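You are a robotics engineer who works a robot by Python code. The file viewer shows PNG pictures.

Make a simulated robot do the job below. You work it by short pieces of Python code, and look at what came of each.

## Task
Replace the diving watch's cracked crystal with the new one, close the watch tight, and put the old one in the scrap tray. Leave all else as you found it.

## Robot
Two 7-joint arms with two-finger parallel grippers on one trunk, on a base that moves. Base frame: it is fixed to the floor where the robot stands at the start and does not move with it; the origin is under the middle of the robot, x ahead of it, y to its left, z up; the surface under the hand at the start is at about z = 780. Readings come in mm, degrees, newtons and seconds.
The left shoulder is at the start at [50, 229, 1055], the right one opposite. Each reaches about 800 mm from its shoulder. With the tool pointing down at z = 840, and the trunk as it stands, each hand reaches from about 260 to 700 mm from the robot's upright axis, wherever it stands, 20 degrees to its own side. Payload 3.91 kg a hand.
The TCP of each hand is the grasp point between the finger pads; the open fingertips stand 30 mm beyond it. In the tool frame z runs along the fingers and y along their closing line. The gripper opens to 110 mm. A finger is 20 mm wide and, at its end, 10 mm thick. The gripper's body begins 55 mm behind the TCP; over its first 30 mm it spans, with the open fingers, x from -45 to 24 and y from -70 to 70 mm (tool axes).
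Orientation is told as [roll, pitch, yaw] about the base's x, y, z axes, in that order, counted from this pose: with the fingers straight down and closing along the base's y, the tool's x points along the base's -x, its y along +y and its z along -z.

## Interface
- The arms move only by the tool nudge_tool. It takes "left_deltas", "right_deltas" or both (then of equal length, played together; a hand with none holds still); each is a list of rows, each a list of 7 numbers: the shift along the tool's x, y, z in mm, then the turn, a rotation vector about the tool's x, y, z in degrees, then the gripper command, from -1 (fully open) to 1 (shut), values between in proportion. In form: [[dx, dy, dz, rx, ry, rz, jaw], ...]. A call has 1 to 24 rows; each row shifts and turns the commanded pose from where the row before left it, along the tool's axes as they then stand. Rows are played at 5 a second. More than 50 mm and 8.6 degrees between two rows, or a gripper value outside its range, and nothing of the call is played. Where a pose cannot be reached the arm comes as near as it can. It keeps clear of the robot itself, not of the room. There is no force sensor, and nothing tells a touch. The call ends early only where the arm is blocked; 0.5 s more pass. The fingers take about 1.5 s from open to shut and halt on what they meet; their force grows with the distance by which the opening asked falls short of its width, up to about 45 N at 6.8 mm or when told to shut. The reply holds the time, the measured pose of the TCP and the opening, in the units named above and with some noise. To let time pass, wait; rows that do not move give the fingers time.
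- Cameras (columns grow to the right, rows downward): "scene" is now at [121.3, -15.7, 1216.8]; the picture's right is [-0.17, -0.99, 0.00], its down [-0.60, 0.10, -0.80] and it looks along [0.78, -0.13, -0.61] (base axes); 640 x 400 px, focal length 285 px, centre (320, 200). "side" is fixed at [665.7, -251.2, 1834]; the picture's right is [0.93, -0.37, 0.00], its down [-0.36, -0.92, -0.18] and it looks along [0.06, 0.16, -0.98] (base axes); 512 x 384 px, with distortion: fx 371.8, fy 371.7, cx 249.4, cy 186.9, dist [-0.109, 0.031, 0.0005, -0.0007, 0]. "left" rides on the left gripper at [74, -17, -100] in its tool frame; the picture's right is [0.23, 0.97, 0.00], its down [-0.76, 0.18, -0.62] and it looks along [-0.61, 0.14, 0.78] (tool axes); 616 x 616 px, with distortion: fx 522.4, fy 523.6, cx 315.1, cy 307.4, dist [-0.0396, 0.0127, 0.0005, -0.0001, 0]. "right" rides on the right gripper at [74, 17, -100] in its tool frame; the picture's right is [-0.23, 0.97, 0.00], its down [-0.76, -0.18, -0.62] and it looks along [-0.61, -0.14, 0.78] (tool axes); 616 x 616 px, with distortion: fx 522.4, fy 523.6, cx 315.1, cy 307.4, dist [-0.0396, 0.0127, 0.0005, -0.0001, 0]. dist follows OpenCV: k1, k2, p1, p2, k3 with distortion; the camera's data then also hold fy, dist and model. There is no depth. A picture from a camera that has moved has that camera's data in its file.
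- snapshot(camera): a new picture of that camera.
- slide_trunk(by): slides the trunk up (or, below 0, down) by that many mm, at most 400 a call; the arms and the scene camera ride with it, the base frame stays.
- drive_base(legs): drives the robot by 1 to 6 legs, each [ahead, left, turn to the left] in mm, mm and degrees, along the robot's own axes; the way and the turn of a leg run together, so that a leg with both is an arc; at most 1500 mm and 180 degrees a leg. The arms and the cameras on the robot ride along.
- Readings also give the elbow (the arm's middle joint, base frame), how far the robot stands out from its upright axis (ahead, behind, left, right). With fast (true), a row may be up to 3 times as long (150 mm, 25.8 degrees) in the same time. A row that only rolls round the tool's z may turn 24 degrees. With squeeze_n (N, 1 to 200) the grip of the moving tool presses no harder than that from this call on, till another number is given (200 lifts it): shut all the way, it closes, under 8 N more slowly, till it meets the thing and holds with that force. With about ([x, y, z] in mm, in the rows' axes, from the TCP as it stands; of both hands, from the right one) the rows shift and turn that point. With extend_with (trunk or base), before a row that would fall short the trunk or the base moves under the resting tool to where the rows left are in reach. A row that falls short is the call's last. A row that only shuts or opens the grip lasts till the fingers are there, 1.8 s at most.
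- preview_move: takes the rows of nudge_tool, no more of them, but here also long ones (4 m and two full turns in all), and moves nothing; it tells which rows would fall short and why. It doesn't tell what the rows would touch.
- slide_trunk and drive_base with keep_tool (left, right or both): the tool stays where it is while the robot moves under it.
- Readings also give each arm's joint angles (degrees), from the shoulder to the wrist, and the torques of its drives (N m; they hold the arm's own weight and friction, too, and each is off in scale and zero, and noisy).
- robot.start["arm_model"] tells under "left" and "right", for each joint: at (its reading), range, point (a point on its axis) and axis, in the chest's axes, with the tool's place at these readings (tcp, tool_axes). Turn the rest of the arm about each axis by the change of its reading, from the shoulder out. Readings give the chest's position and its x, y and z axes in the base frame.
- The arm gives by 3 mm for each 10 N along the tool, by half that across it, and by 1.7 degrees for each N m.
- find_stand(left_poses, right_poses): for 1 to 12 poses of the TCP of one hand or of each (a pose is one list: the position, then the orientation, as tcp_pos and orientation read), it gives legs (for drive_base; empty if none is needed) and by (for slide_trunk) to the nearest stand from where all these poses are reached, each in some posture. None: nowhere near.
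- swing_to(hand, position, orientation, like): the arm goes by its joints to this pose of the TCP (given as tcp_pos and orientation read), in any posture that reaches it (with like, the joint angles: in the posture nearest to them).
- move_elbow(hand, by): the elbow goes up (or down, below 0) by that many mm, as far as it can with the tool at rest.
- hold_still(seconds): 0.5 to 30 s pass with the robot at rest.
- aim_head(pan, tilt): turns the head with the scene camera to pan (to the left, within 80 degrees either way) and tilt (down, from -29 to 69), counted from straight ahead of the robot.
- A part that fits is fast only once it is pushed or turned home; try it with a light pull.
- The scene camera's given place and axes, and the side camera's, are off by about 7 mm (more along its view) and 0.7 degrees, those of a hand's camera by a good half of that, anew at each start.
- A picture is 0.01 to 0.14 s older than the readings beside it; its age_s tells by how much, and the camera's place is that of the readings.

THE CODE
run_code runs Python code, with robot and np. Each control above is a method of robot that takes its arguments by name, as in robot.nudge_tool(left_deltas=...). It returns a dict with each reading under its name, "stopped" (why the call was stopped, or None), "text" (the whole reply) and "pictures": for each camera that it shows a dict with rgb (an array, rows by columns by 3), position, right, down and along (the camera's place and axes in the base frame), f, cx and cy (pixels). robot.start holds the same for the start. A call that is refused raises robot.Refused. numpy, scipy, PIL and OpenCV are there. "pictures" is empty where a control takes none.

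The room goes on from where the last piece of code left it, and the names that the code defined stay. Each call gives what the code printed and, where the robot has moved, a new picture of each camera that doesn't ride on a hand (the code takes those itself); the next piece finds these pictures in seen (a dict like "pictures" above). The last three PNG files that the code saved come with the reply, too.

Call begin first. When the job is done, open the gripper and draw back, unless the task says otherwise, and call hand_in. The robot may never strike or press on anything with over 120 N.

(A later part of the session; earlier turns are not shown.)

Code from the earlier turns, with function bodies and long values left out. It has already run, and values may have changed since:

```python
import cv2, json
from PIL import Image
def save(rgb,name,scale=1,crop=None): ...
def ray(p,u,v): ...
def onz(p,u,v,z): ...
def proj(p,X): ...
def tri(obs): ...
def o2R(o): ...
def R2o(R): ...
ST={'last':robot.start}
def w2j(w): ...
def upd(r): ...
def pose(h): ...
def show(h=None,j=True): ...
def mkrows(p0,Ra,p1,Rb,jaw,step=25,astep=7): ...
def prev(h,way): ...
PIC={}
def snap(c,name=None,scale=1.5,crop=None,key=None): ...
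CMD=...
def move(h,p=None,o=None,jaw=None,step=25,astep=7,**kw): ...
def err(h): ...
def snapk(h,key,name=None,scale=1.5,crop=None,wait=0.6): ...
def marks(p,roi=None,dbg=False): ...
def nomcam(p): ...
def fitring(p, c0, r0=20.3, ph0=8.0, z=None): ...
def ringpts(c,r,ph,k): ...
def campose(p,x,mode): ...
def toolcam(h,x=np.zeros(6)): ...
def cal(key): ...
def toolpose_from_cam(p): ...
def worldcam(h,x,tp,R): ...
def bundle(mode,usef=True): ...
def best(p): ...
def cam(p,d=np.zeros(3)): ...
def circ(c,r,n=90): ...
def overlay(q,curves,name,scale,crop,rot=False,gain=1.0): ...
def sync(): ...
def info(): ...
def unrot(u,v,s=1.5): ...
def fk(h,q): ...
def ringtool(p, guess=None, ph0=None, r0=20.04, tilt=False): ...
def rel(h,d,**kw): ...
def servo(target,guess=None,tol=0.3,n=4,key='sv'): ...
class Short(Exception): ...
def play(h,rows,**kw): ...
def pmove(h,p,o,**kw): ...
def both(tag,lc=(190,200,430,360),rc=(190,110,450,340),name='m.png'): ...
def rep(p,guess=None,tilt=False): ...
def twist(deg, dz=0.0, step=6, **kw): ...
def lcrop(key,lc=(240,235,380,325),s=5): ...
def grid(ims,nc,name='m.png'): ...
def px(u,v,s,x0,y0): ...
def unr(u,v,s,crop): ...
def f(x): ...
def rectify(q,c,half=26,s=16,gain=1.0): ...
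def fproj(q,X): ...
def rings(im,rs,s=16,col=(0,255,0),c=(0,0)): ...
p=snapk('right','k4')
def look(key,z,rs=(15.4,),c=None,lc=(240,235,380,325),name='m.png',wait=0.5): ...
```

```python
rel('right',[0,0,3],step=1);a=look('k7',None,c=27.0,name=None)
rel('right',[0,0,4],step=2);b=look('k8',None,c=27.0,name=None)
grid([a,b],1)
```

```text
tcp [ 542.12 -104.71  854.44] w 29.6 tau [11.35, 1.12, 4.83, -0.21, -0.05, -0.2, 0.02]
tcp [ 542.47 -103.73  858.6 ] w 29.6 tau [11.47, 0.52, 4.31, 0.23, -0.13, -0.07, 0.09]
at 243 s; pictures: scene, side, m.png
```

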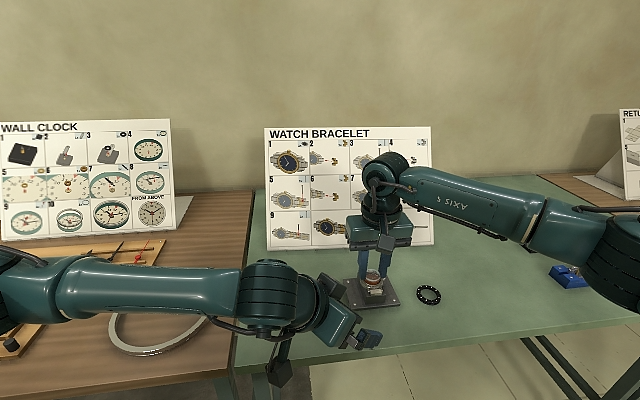

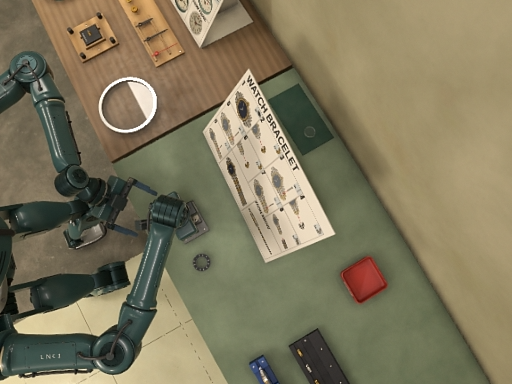

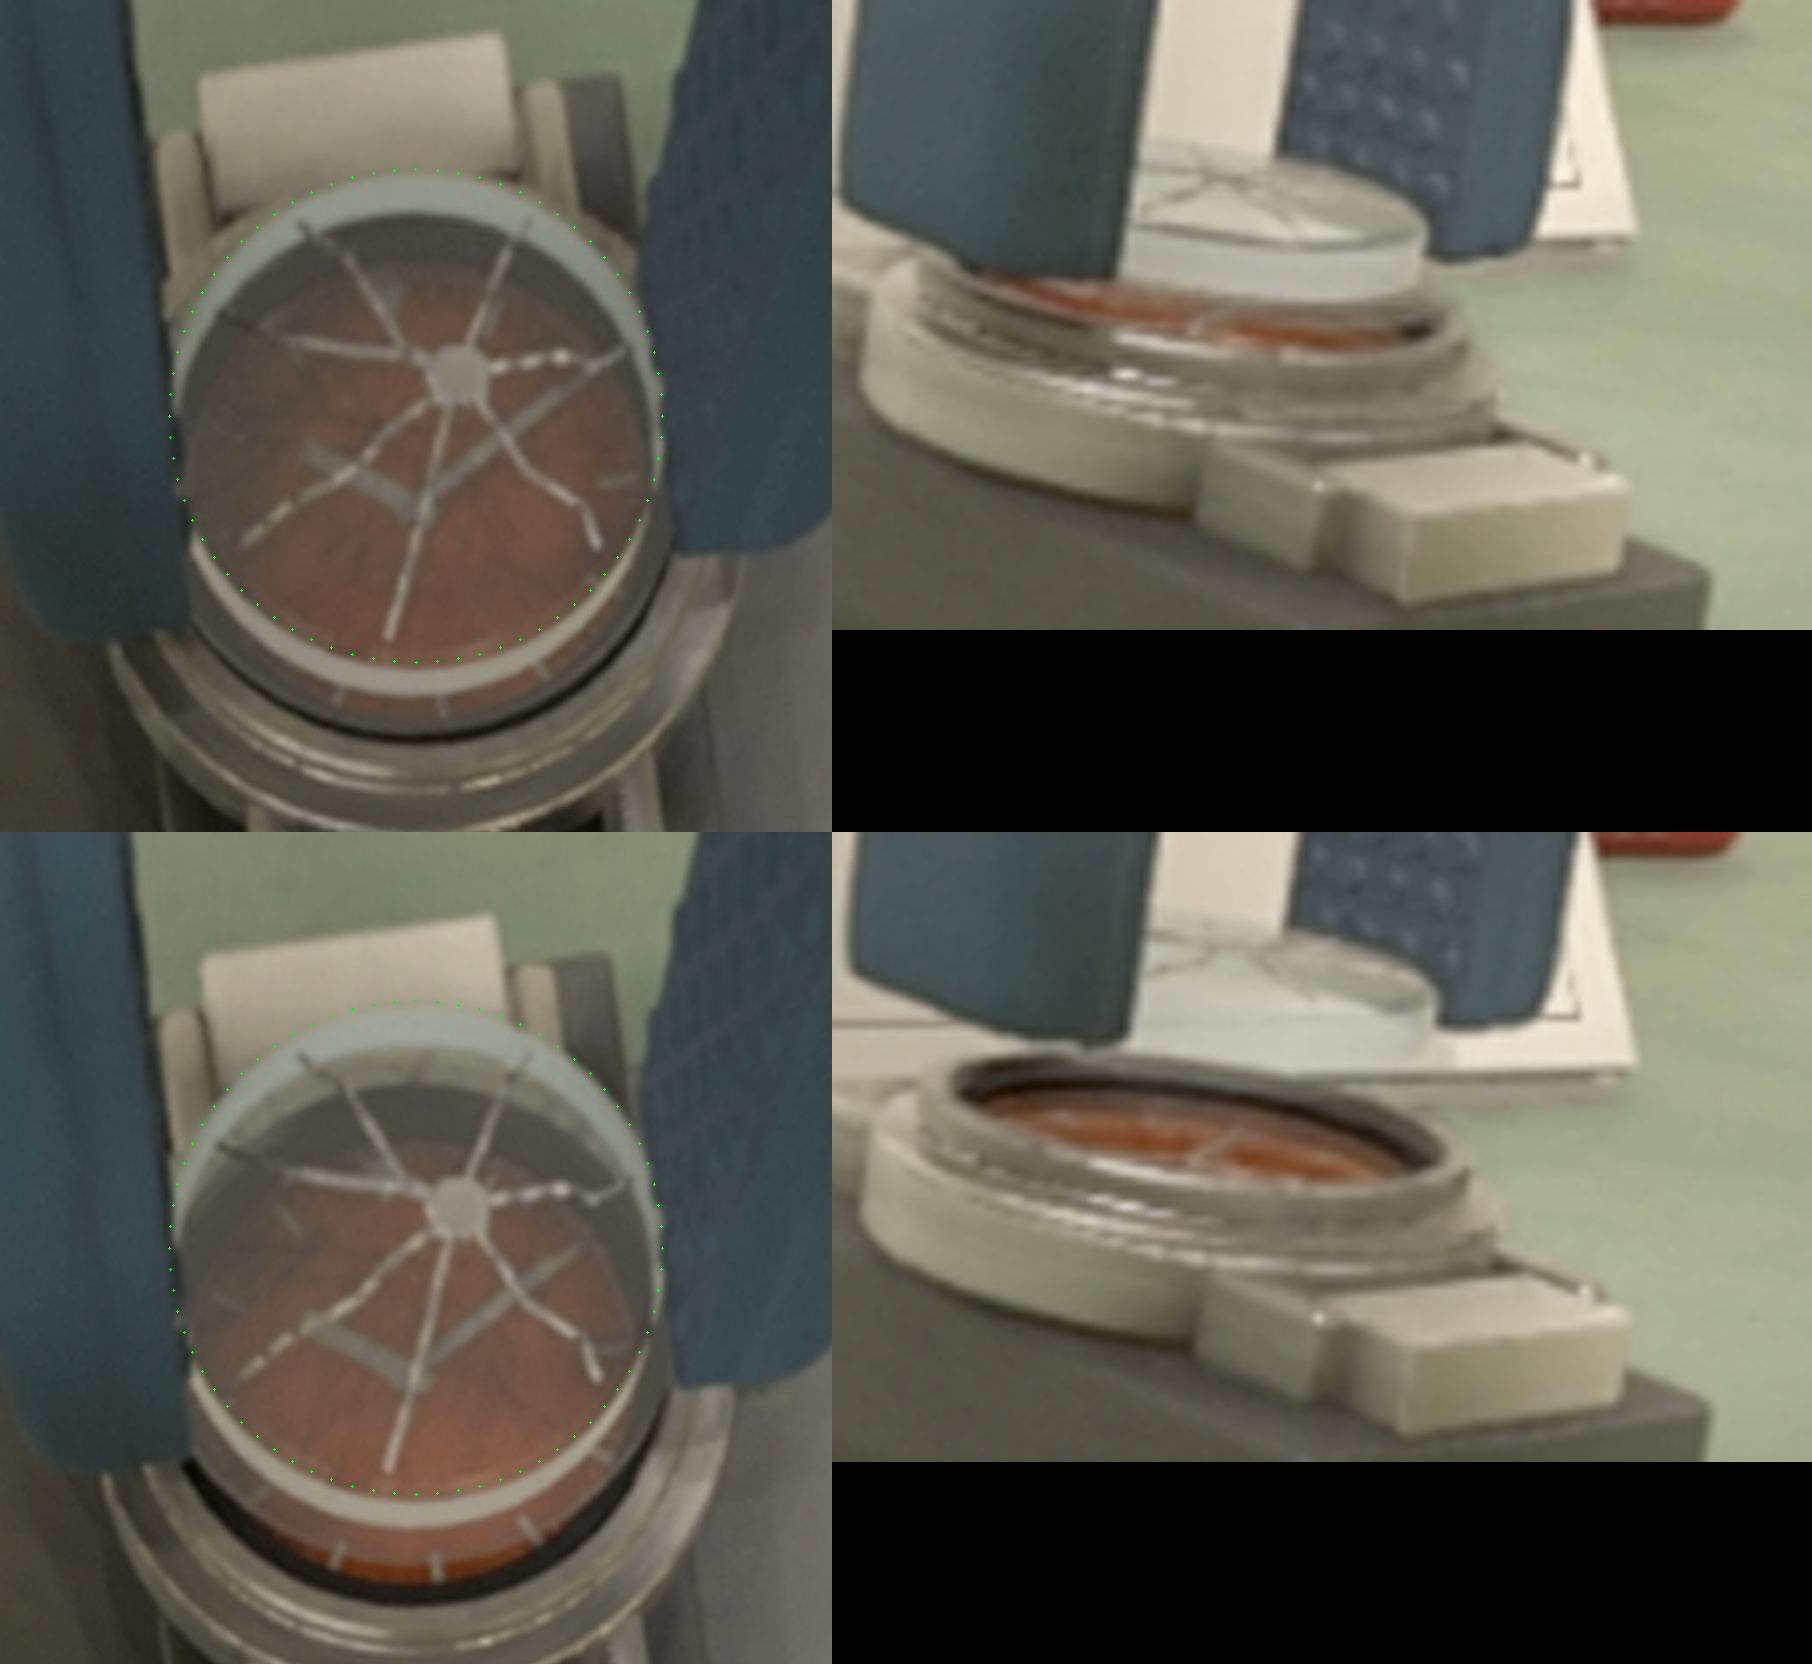

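```python
rel('right',[0,0,8],step=4);a=look('k9',None,c=27.0,name=None,lc=(240,260,380,350))
rel('right',[0,0,22],step=8);b=look('k10',821.3,rs=(17.7,20),name=None,lc=(240,300,380,390))
grid([a,b],1)
overlay(cam(PIC['k10']),[],'o1.png',6,(230,90,410,310),True,1.3);
```

```text
tcp [ 541.58 -104.16  865.83] w 29.6 tau [11.38, 1.42, 3.83, 0.46, -0.04, -0.15, 0.12]
tcp [ 542.04 -103.6   888.12] w 29.6 tau [11.72, 1.05, 4.17, -0.06, -0.07, -0.19, 0.06]
at 246 s; pictures: scene, side, m.png, o1.png
```

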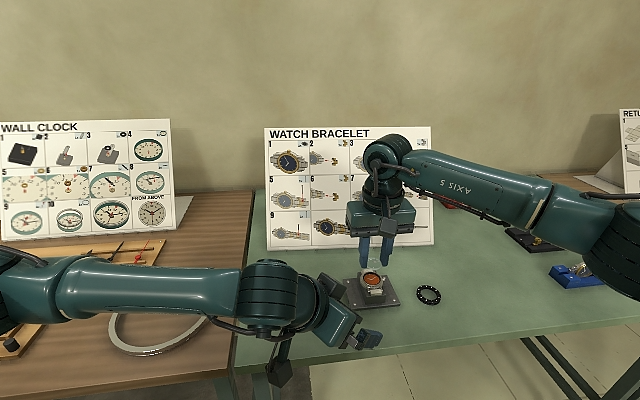

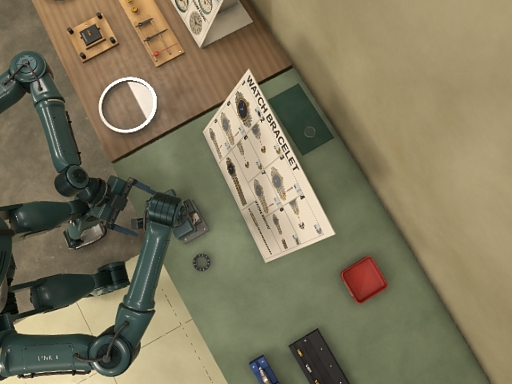

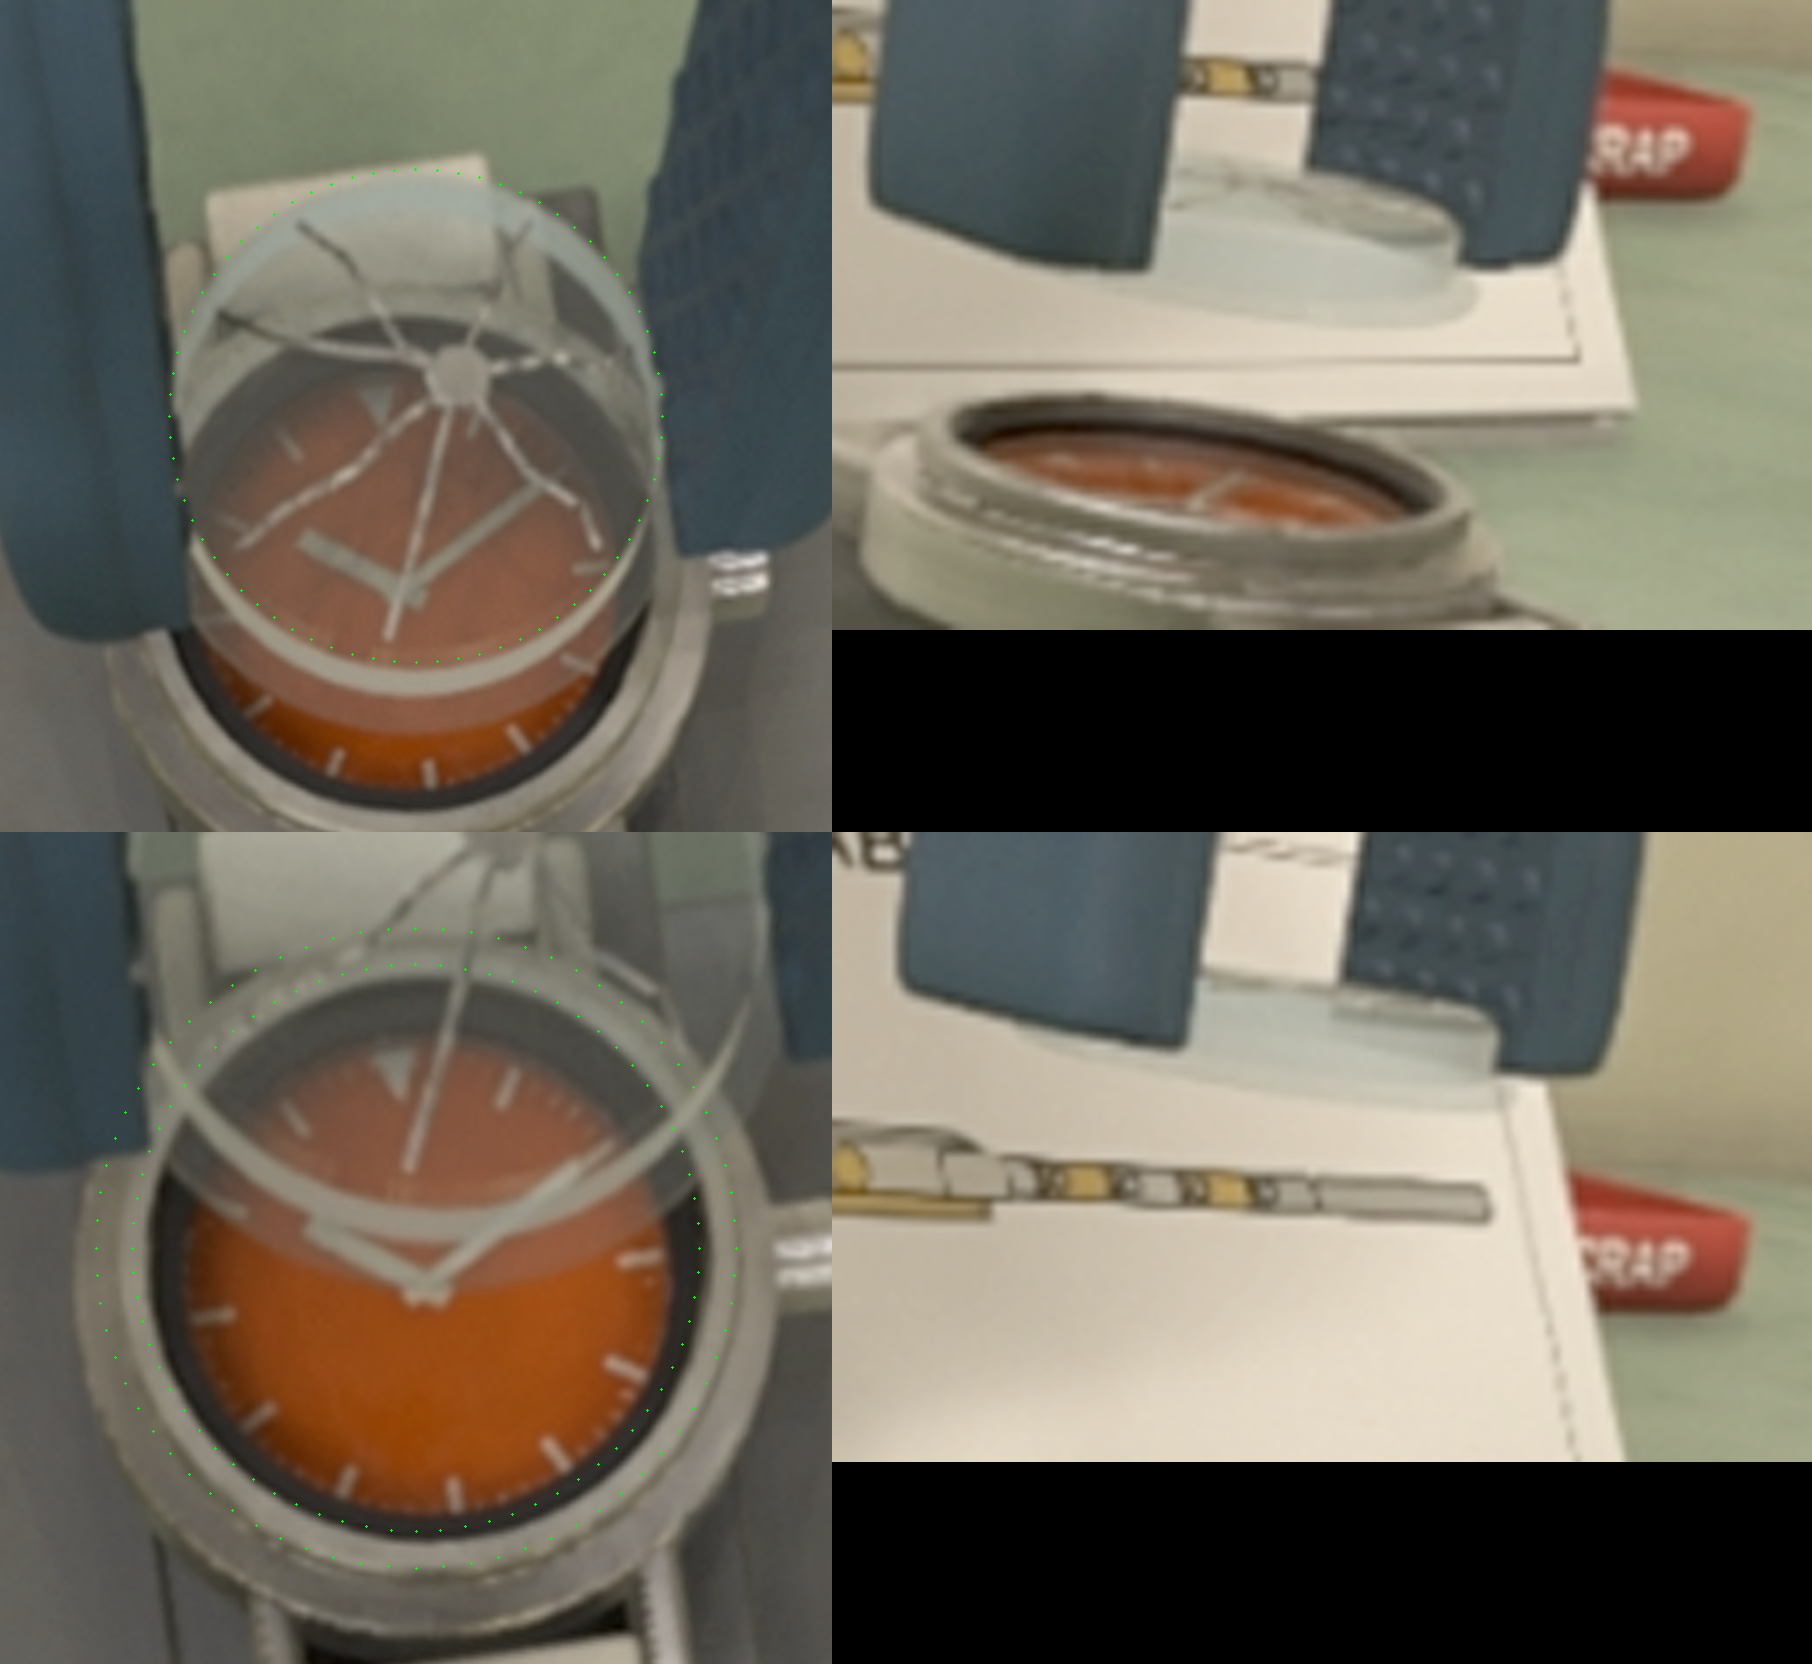

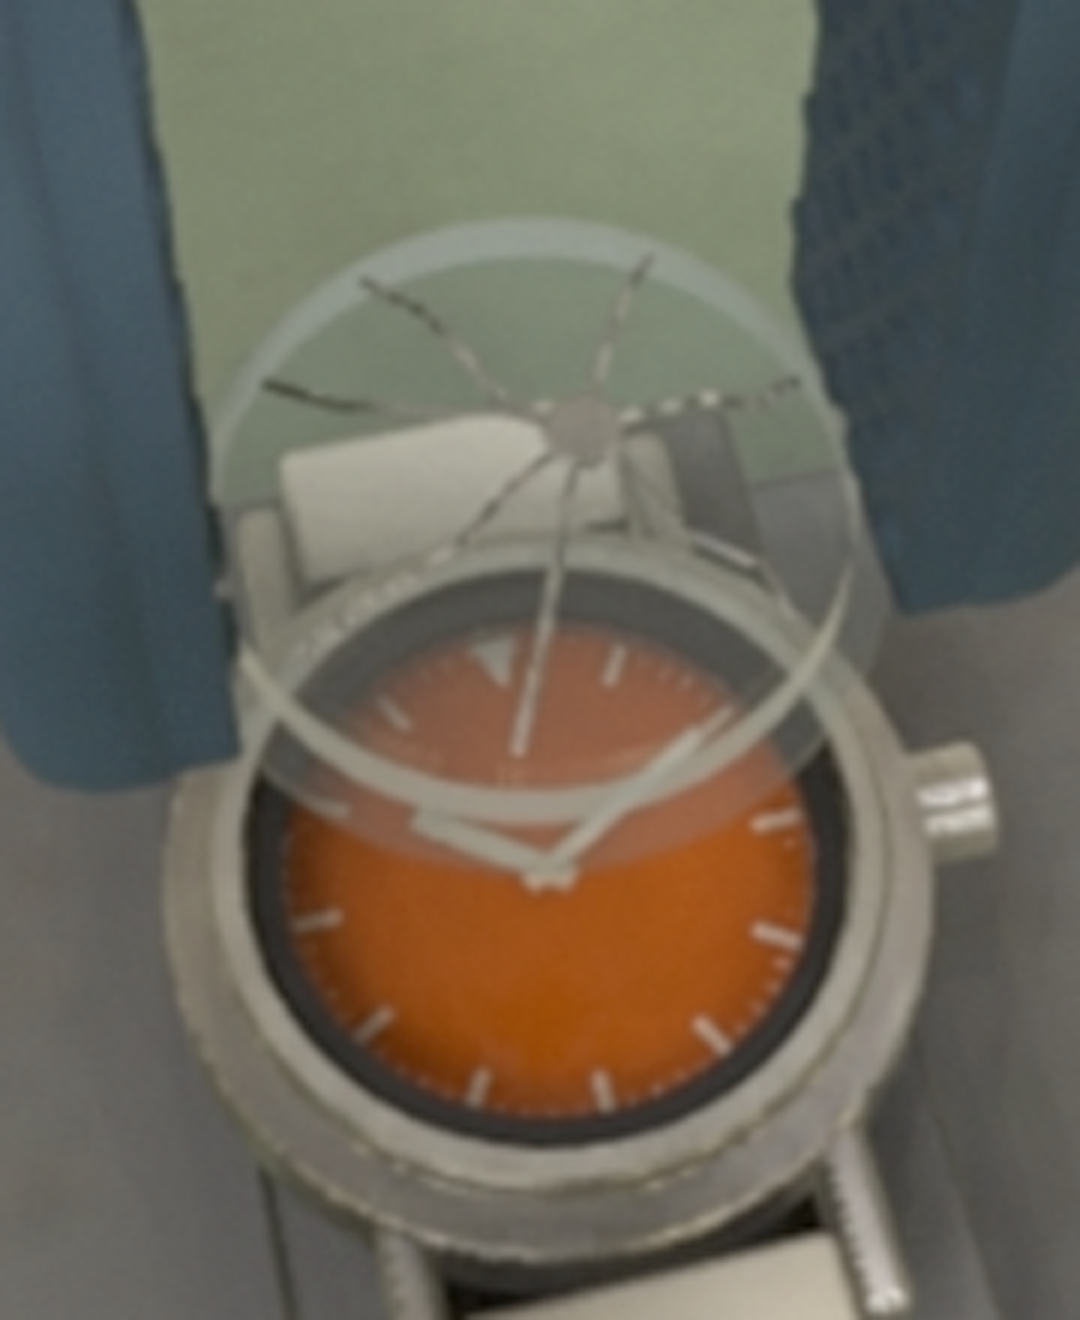

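```python
A=np.radians(7.9);TR=np.array([[np.cos(A),-np.sin(A),0],[np.sin(A),np.cos(A),0],[0,0,1]])
def T2W(p): return TR@np.array(p,float)
def W2T(p): return TR.T@np.array(p,float)
pmove('left',[420,40,930],[0,-25,-25]);pmove('left',[400,170,980],[0,0,0])
pmove('right',[520,-150,940],[0,0,0]);pmove('right',[430,-280,960],[0,0,-30]);show()
r=upd(robot.slide_trunk(by=170));sync();info()
r=upd(robot.drive_base(legs=[[0,0,97.9]]));sync();print(r['text'])
```

```text
left t 251.8 [400.0, 170.7, 977.7] [-0.1, 0.1, -0.2] w 110.0 stopped None
   q [99.6, 45.6, -80.5, 112.7, -77.1, 102.2, -111.1] tau [13.22, 0.06, 4.9, -0.84, -0.1, 0.17, 0.07] elb [276.5, 438.1, 1097.4]
right t 251.8 [429.9, -281.3, 961.4] [0.1, 0.0, -30.5] w 29.6 stopped None
   q [93.9, 59.6, -77.3, 107.1, -83.2, 104.6, -100.8] tau [8.52, 0.37, 4.08, -0.82, 0.0, -0.07, 0.01] elb [225.1, -487.6, 1077.7]
{'robot x, y, heading': [0.1, 3.0, 0.0], 'stands out': [479.0, 295.0, 499.0, 552.0], 'chest position': [0.4, -0.7, 1225.0], 'trunk travel left (down, up)': [-444.0, 59.0]}
time_s: 258.8
left_tcp_pos: [-226.7, 371.8, 1148.1]
left_orientation: [-0.2, 0.2, 98.1]
left_width: 110.0
left_joint angles: [99.1, 45.5, -79.4, 112.5, -77.1, 103.0, -111.0]
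left_joint torques: [13.18, 0.24, 4.72, -0.93, -0.09, 0.15, 0.07]
left_elbow: [-469.7, 213.8, 1264.4]
right_tcp_pos: [217.5, 466.2, 1131.6]
right_orientation: [0.0, 0.0, 67.7]
right_width: 29.6
right_joint angles: [94.6, 59.4, -77.8, 106.8, -82.9, 104.7, -100.9]
right_joint torques: [7.95, 0.87, 4.14, -0.8, -0.09, -0.19, 0.03]
right_elbow: [448.3, 292.6, 1243.8]
trunk travel left (down, up): [-445.0, 58.0]
robot x, y, heading: [-2.0, 1.3, 97.9]
stands out: [479.0, 295.0, 500.0, 552.0]
chest position: [0.0, -0.7, 1225.0]
chest axes: [[-0.1426, 0.9898, 0.0], [-0.9898, -0.1426, -0.0003], [-0.0003, 0.0, 1.0]]
head pan, tilt: [0.0, 30.0]
at 259 s; pictures: scene, side
```

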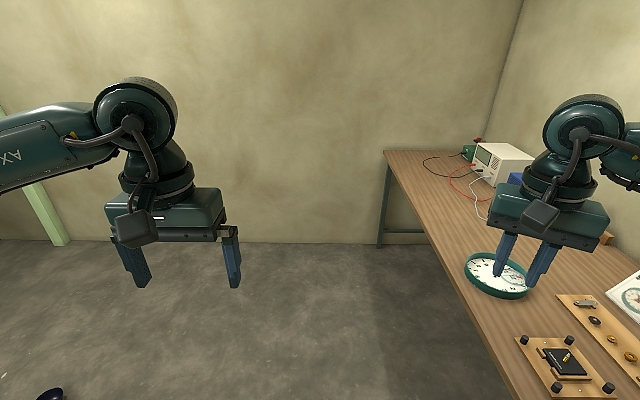

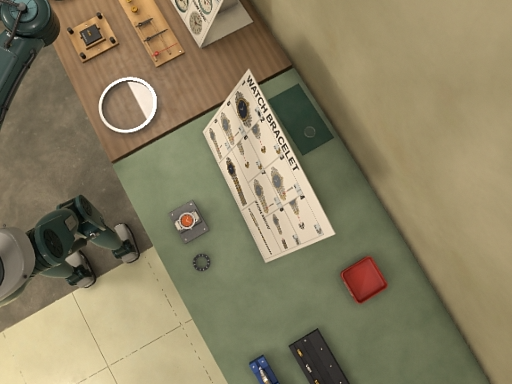

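```python
def where():
    r=ST['last'];x,y,h=r['robot x, y, heading'];print('base T',W2T([x,y,0])[:2],'heading',h,'chest T',W2T(r['chest position']),'chest hd %.2f'%np.degrees(np.arctan2(r['chest axes'][0][1],r['chest axes'][0][0])),r['chest axes'][0],'stopped',r['stopped'])
r=upd(robot.drive_base(legs=[[-600,0,0],[0,-150,0]]));sync();where();show()
upd(robot.aim_head(pan=-75,tilt=40));p=snap('scene','s.png',2)
```

```text
base T [ 150.36 -608.74] heading 97.7 chest T [ 149.28 -607.79 1225.5 ] chest hd 97.65 [-0.1332, 0.9911, 0.0] stopped None
left t 263.9 [9.4, -206.6, 1148.1] [-0.2, 0.1, 97.6] w 110.0 stopped None
   q [99.1, 45.4, -79.4, 112.5, -77.1, 103.0, -111.0] tau [12.48, 0.68, 4.81, -1.02, -0.08, 0.1, 0.06] elb [-239.4, -362.4, 1264.0]
right t 263.9 [453.3, -116.5, 1132.1] [0.1, 0.1, 67.2] w 29.6 stopped None
   q [94.6, 59.4, -77.8, 106.8, -82.9, 104.7, -101.0] tau [8.32, 0.37, 4.11, -1.17, -0.12, -0.04, 0.12] elb [684.2, -290.6, 1241.5]
at 266 s; pictures: scene, side, s.png
```

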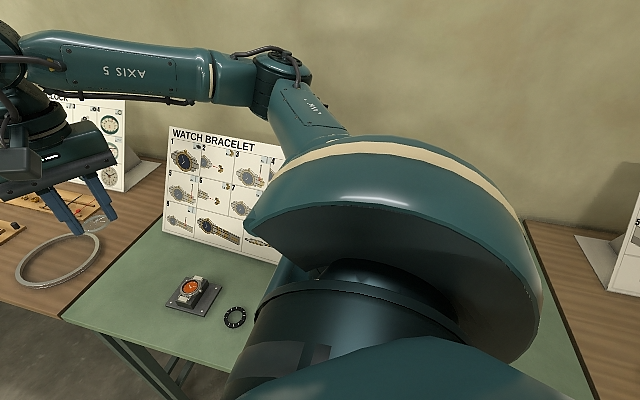

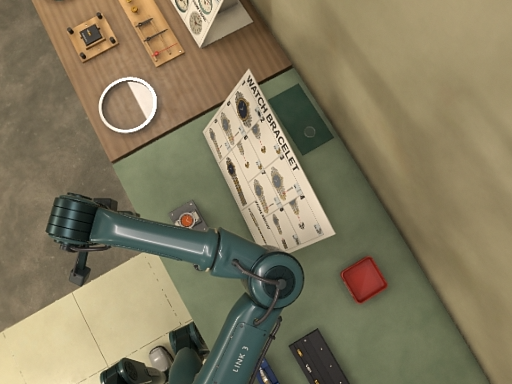

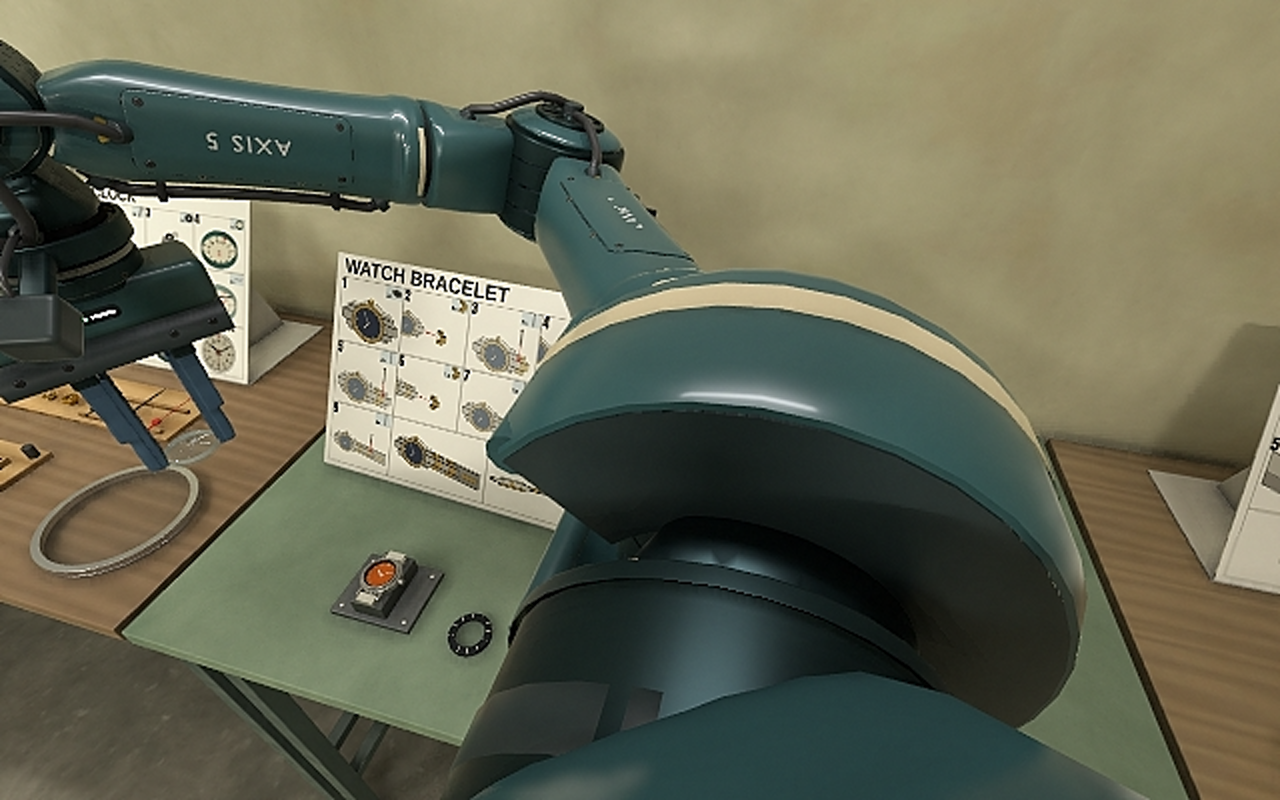

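```python
way=[(T2W([650,-290,1130]),[0,0,35]),(T2W([850,-530,1120]),[0,0,-5]),(T2W([867,-561,950]),[0,0,-10]),(T2W([867,-561,820]),[0,0,-10])]
print(prev('right',way)['text'])
pmove('right',*way[0]);show('right');pmove('right',*way[1]);show('right');print(W2T(ST['last']['right_elbow']))
p=snapk('right','tr0');save(p['rgb'][::-1,::-1],'m.png',1.5)
```

```text
every row is in reach
right t 268.3 [685.6, -196.1, 1129.3] [-0.3, -0.2, 35.2] w 29.6 stopped None
   q [90.8, 96.2, -73.1, 107.4, -84.9, 107.1, -105.7] tau [3.34, 0.99, 3.85, -1.3, -0.04, -0.08, 0.07] elb [761.9, -472.7, 1232.1]
right t 271.5 [917.6, -408.3, 1118.7] [0.0, -0.3, -4.8] w 29.6 stopped None
   q [78.2, 128.7, -73.9, 84.2, -83.6, 97.3, -120.5] tau [-1.65, 5.5, 4.42, -1.29, -0.08, -0.21, 0.1] elb [731.1, -637.9, 1266.9]
[ 636.49 -732.33 1266.9 ]
at 272 s; pictures: scene, side, m.png
```

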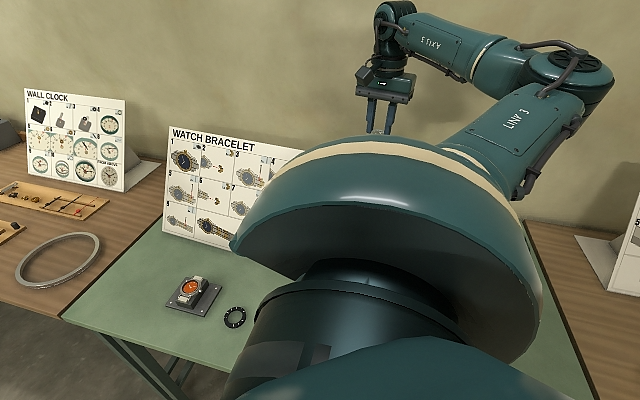

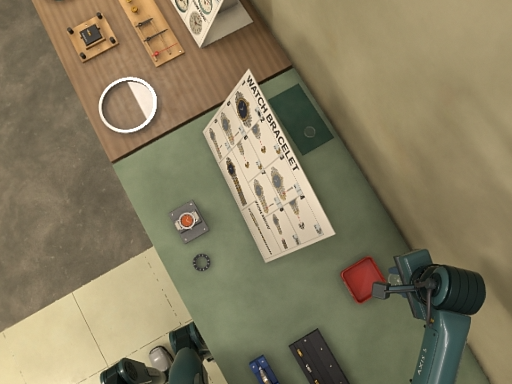

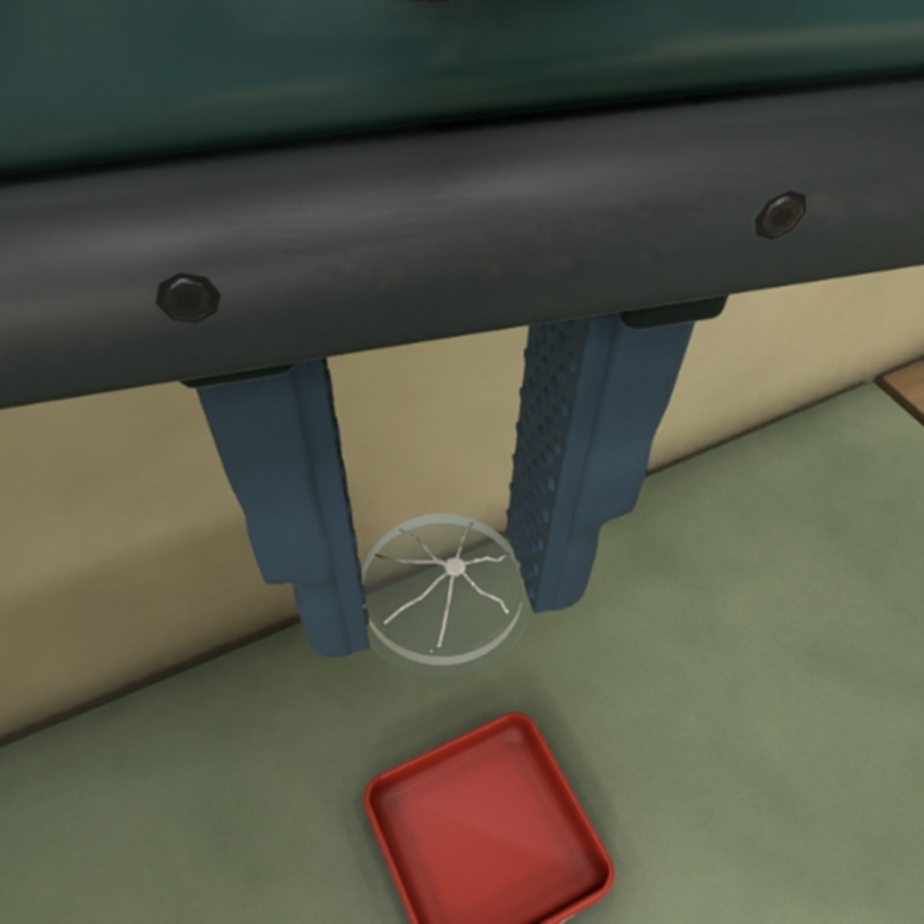

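```python
pmove('right',T2W([862,-561,930]),[0,0,-5]);show('right');print(W2T(ST['last']['right_elbow']))
p=snapk('right','tr1');save(p['rgb'][::-1,::-1],'m.png',1.5)
q=cam(PIC['tr0']);print('rear edge',[W2T(onz(q,*unrot(u,v),780)) for u,v in [(0,745),(290,627),(660,472),(870,382)]])
```

```text
right t 274.1 [933.9, -438.2, 930.1] [0.1, 0.0, -4.9] w 29.6 stopped None
   q [92.8, 127.8, -110.3, 79.2, -88.4, 71.8, -126.0] tau [-2.15, 0.57, 4.72, -0.74, -0.15, -0.21, 0.03] elb [732.5, -638.0, 1209.9]
[ 637.86 -732.62 1209.9 ]
rear edge [array([1026.81, -336.85,  780.  ]), array([1025.54, -509.12,  780.  ]), array([1025.53, -786.83,  780.  ]), array([1026.45, -992.42,  780.  ])]
at 275 s; pictures: scene, side, m.png
```

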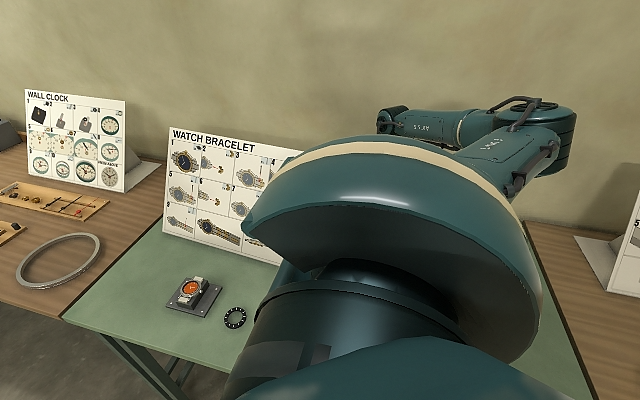

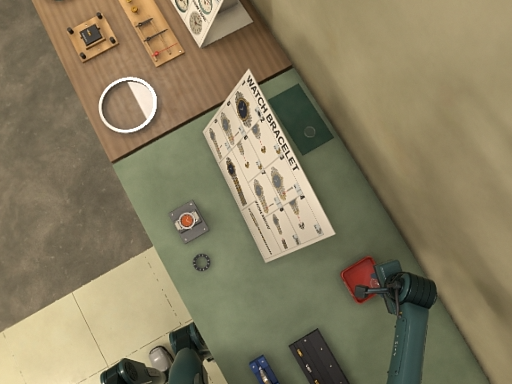

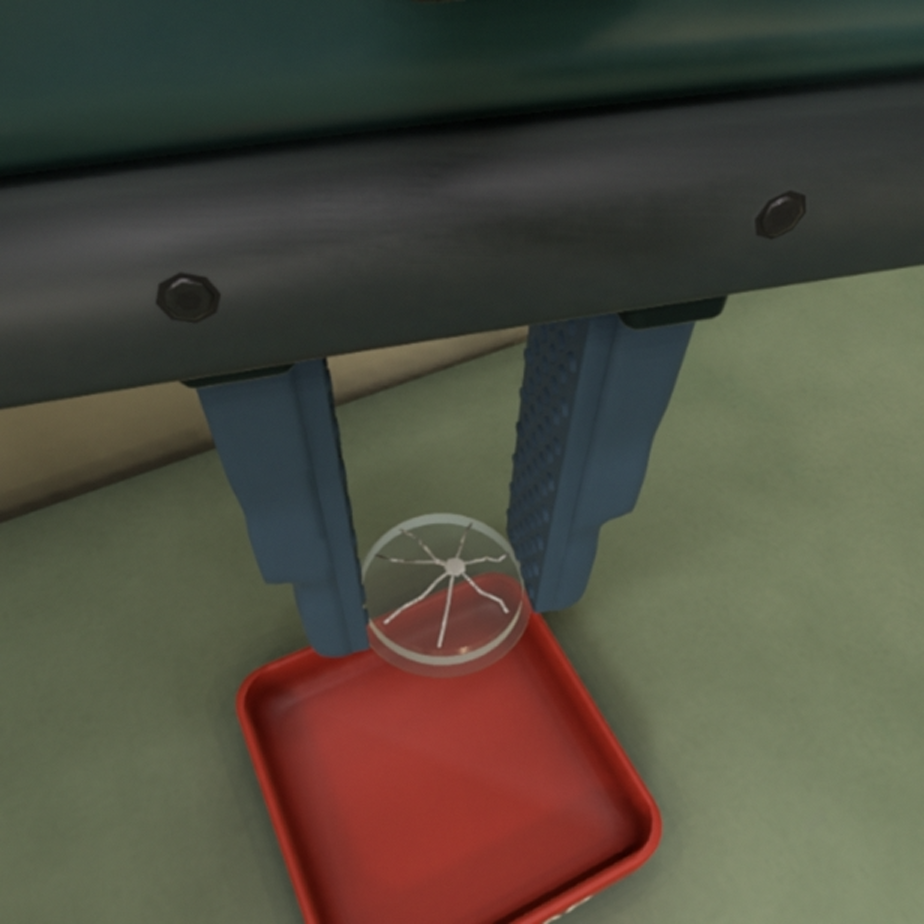

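```python
q0,q1=cam(PIC['tr0']),cam(PIC['tr1'])
a=tri([(q0,*unrot(368,790)),(q1,*unrot(241,692))]);b=tri([(q0,*unrot(611,880)),(q1,*unrot(657,838))]);print(W2T(a[0]),a[1],W2T(b[0]),b[1])
TC=(a[0]+b[0])/2;print(W2T(TC),np.linalg.norm(a[0]-b[0]))
pmove('right',[TC[0],TC[1],860],[0,0,-5]);pmove('right',[TC[0],TC[1],830],None,step=10)
p=snapk('right','tr2');save(p['rgb'][::-1,::-1],'m.png',1.5);err('right');print(best(p)[0],ST['last']['right_joint torques'])
```

```text
[ 908.33 -514.38  801.  ] [0.1, 0.1] [ 816.28 -601.42  812.08] [0.1, 0.1]
[ 862.31 -557.9   806.54] 127.16808884381862
right cmd [ 930.8  -434.08  830.  ] [ 0.  0. -5.] meas-cmd [ 0.5  -0.52 -0.1 ] [-0.  -0.   0.1]
[ 931.99 -434.11  829.37] [-2.16, -3.23, 3.86, -0.81, -0.05, -0.17, 0.02]
at 278 s; pictures: scene, side, m.png
```

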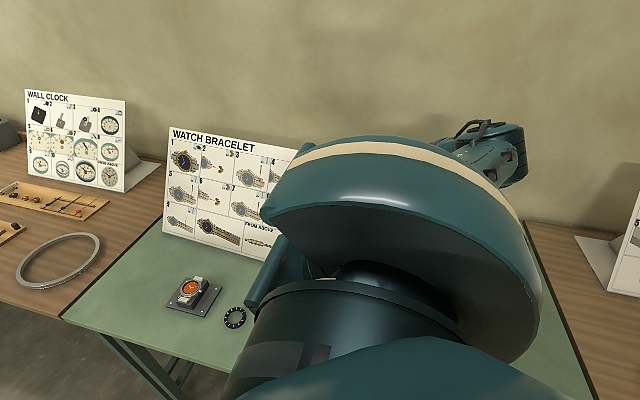

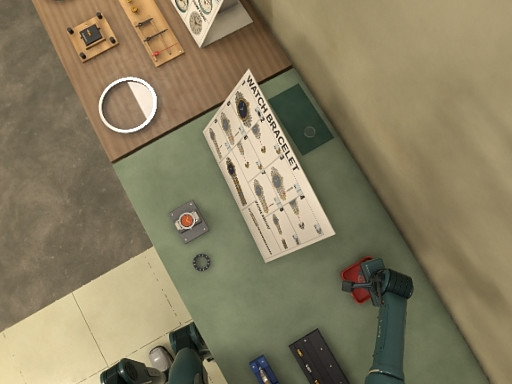

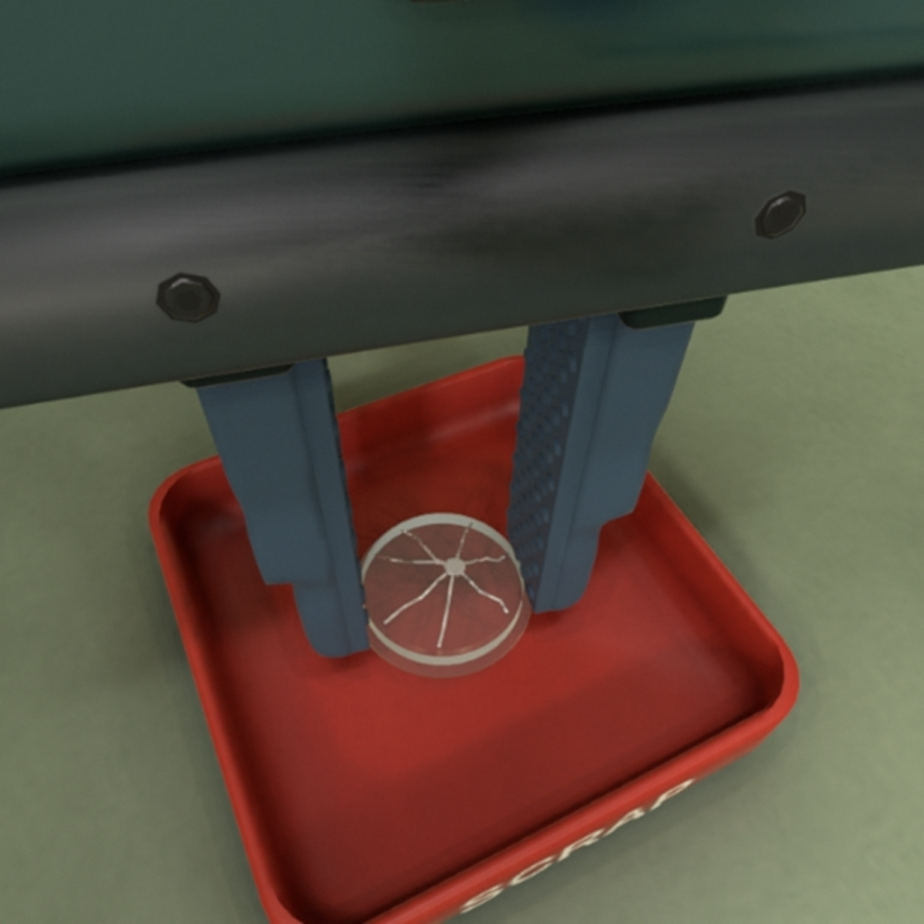

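```python
rel('right',[0,0,-10],step=4)
for i in range(4):
    rel('right',[0,0,-1.5]);p=snapk('right','t');print(CMD['right'][0][2],best(p)[0],p['w'],ST['last']['right_joint torques'])
save(p['rgb'][::-1,::-1],'m.png',1.5)
```

```text
818.5 [ 930.93 -433.56  817.39] 29.6 [-1.7, -4.29, 3.14, -0.73, -0.1, -0.11, 0.1]
817.0 [ 931.92 -434.21  815.33] 29.6 [-1.67, -3.95, 3.56, -1.08, -0.03, -0.18, 0.1]
815.5 [ 931.88 -434.32  814.84] 29.6 [-1.96, -3.76, 2.98, -0.34, -0.05, -0.26, -0.01]
814.0 [ 931.49 -434.25  814.63] 29.6 [-1.78, -3.97, 2.9, -0.64, -0.03, -0.31, 0.02]
at 283 s; pictures: scene, side, m.png
```

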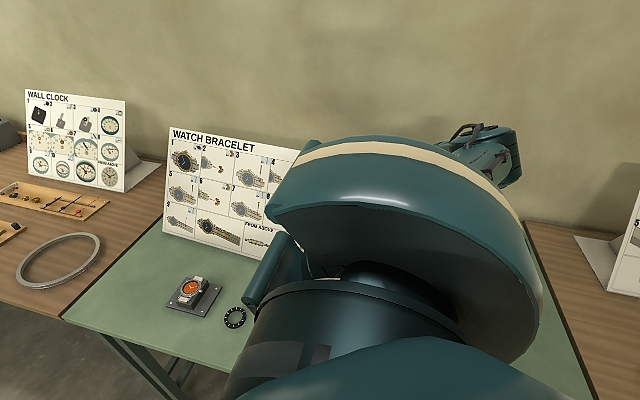

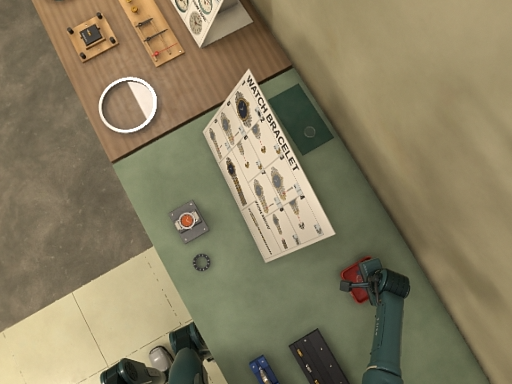

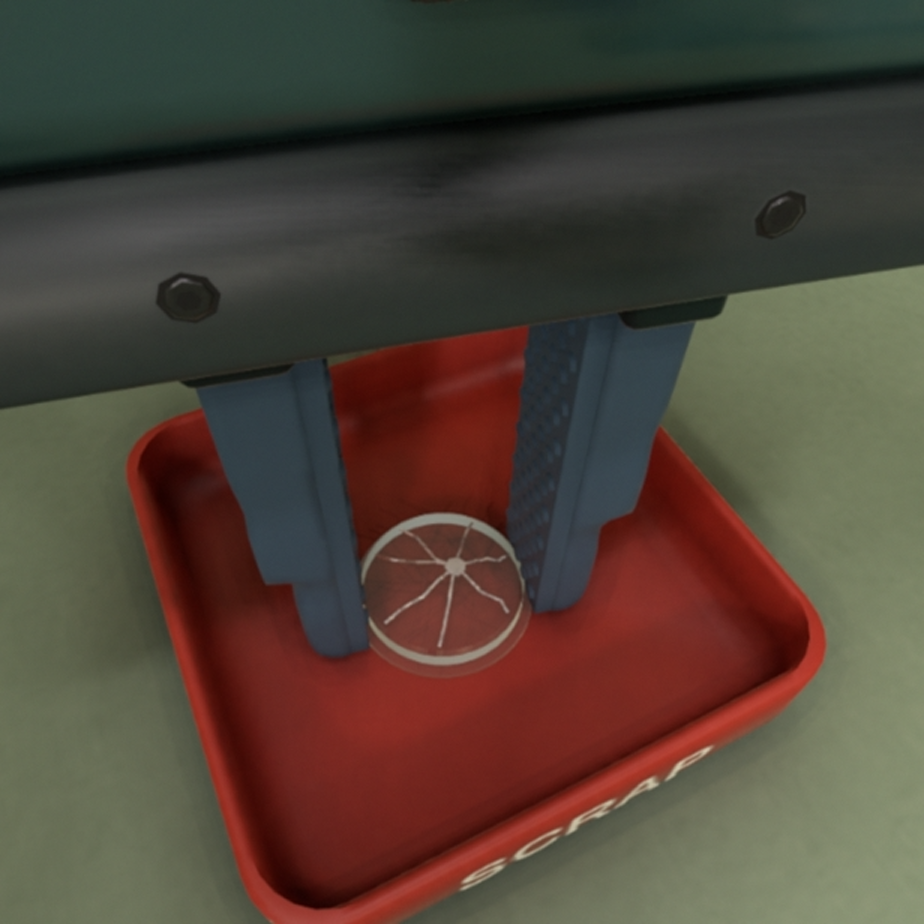

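```python
rel('right',[0,0,0.8])
play('right',[[0,0,0,0,0,0,w2j(46)]]);upd(robot.hold_still(seconds=0.5))
rel('right',[0,0,12],step=4);rel('right',[0,0,70])
p=snapk('right','tr3');save(p['rgb'][::-1,::-1],'m.png',1.5)
pmove('right',T2W([860,-550,1110]),[0,0,-5]);show('right')
```

```text
right t 289.6 [928.1, -427.0, 1109.5] [0.1, -0.1, -4.9] w 45.9 stopped None
   q [79.0, 130.2, -76.8, 82.3, -83.7, 95.5, -124.2] tau [-2.14, 3.82, 4.01, -1.19, 0.03, -0.17, 0.11] elb [725.2, -644.4, 1270.3]
at 290 s; pictures: scene, side, m.png
```

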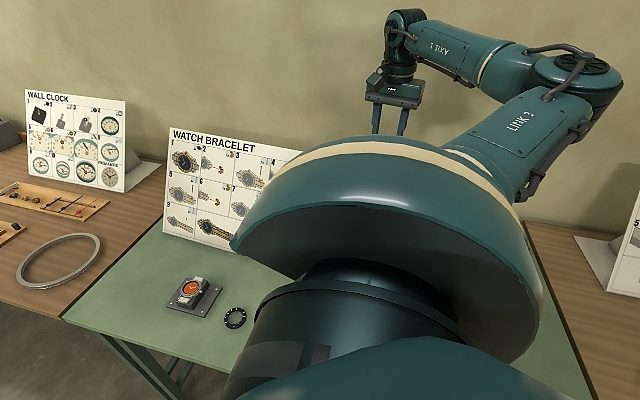

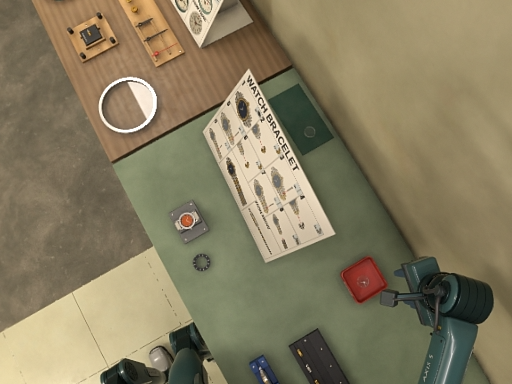

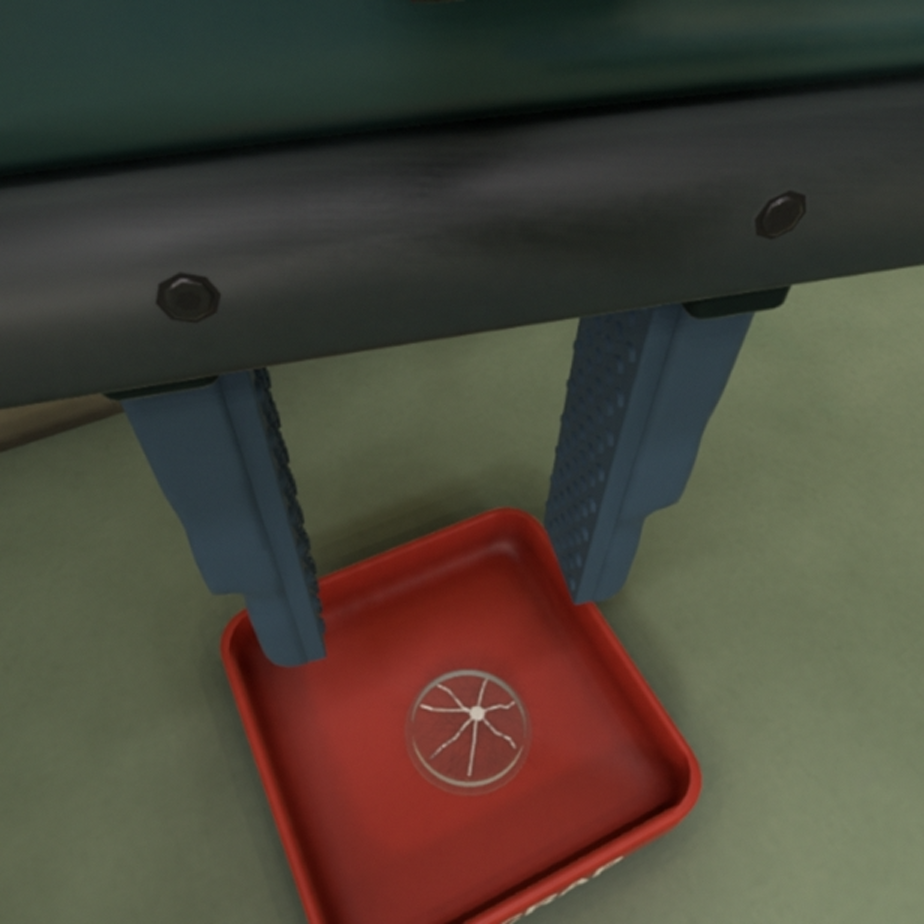

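```python
q=cam(PIC['b1']);print('front edge',[W2T(onz(q,*unrot(u,v),780)) for u,v in [(556,920),(740,838),(922,760)]])
pmove('right',T2W([800,-460,1130]),[0,0,8],jaw=-1);p=snapk('right','p0')
r=upd(robot.drive_base(legs=[[420,0,0]]));sync();where();show('right')
p=snapk('right','p1')
pmove('right',T2W([780,-140,1180]),[0,0,8]);p=snapk('right','p2')
pmove('right',T2W([885,-120,1110]),[0,0,-10]);p=snapk('right','p3');show('right')
grid([cv2.resize(PIC[k]['rgb'][::-1,::-1],None,fx=1.5,fy=1.5,interpolation=cv2.INTER_CUBIC) for k in ('p0','p1','p2','p3')],2)
```

```text
front edge [array([ 403.69, -171.23,  780.  ]), array([404.18, -86.83, 780.  ]), array([406.64,   8.14, 780.  ])]
base T [ 156.98 -183.42] heading 97.3 chest T [ 153.61 -185.88 1221.6 ] chest hd 97.30 [-0.127, 0.9919, 0.001] stopped None
right t 294.4 [801.0, 67.5, 1129.6] [-0.1, -0.2, 7.5] w 109.9 stopped None
   q [75.1, 124.8, -68.2, 95.0, -80.8, 98.6, -117.7] tau [-0.08, 6.24, 4.44, -0.79, -0.04, -0.24, 0.03] elb [679.2, -204.4, 1270.3]
right t 299.4 [893.9, 4.1, 1108.4] [0.1, -0.1, -9.8] w 109.9 stopped None
   q [75.0, 125.4, -73.9, 74.7, -82.6, 95.8, -122.0] tau [-1.3, 6.36, 4.02, -1.12, -0.03, -0.13, 0.06] elb [680.8, -205.3, 1267.5]
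at 299 s; pictures: scene, side, m.png
```

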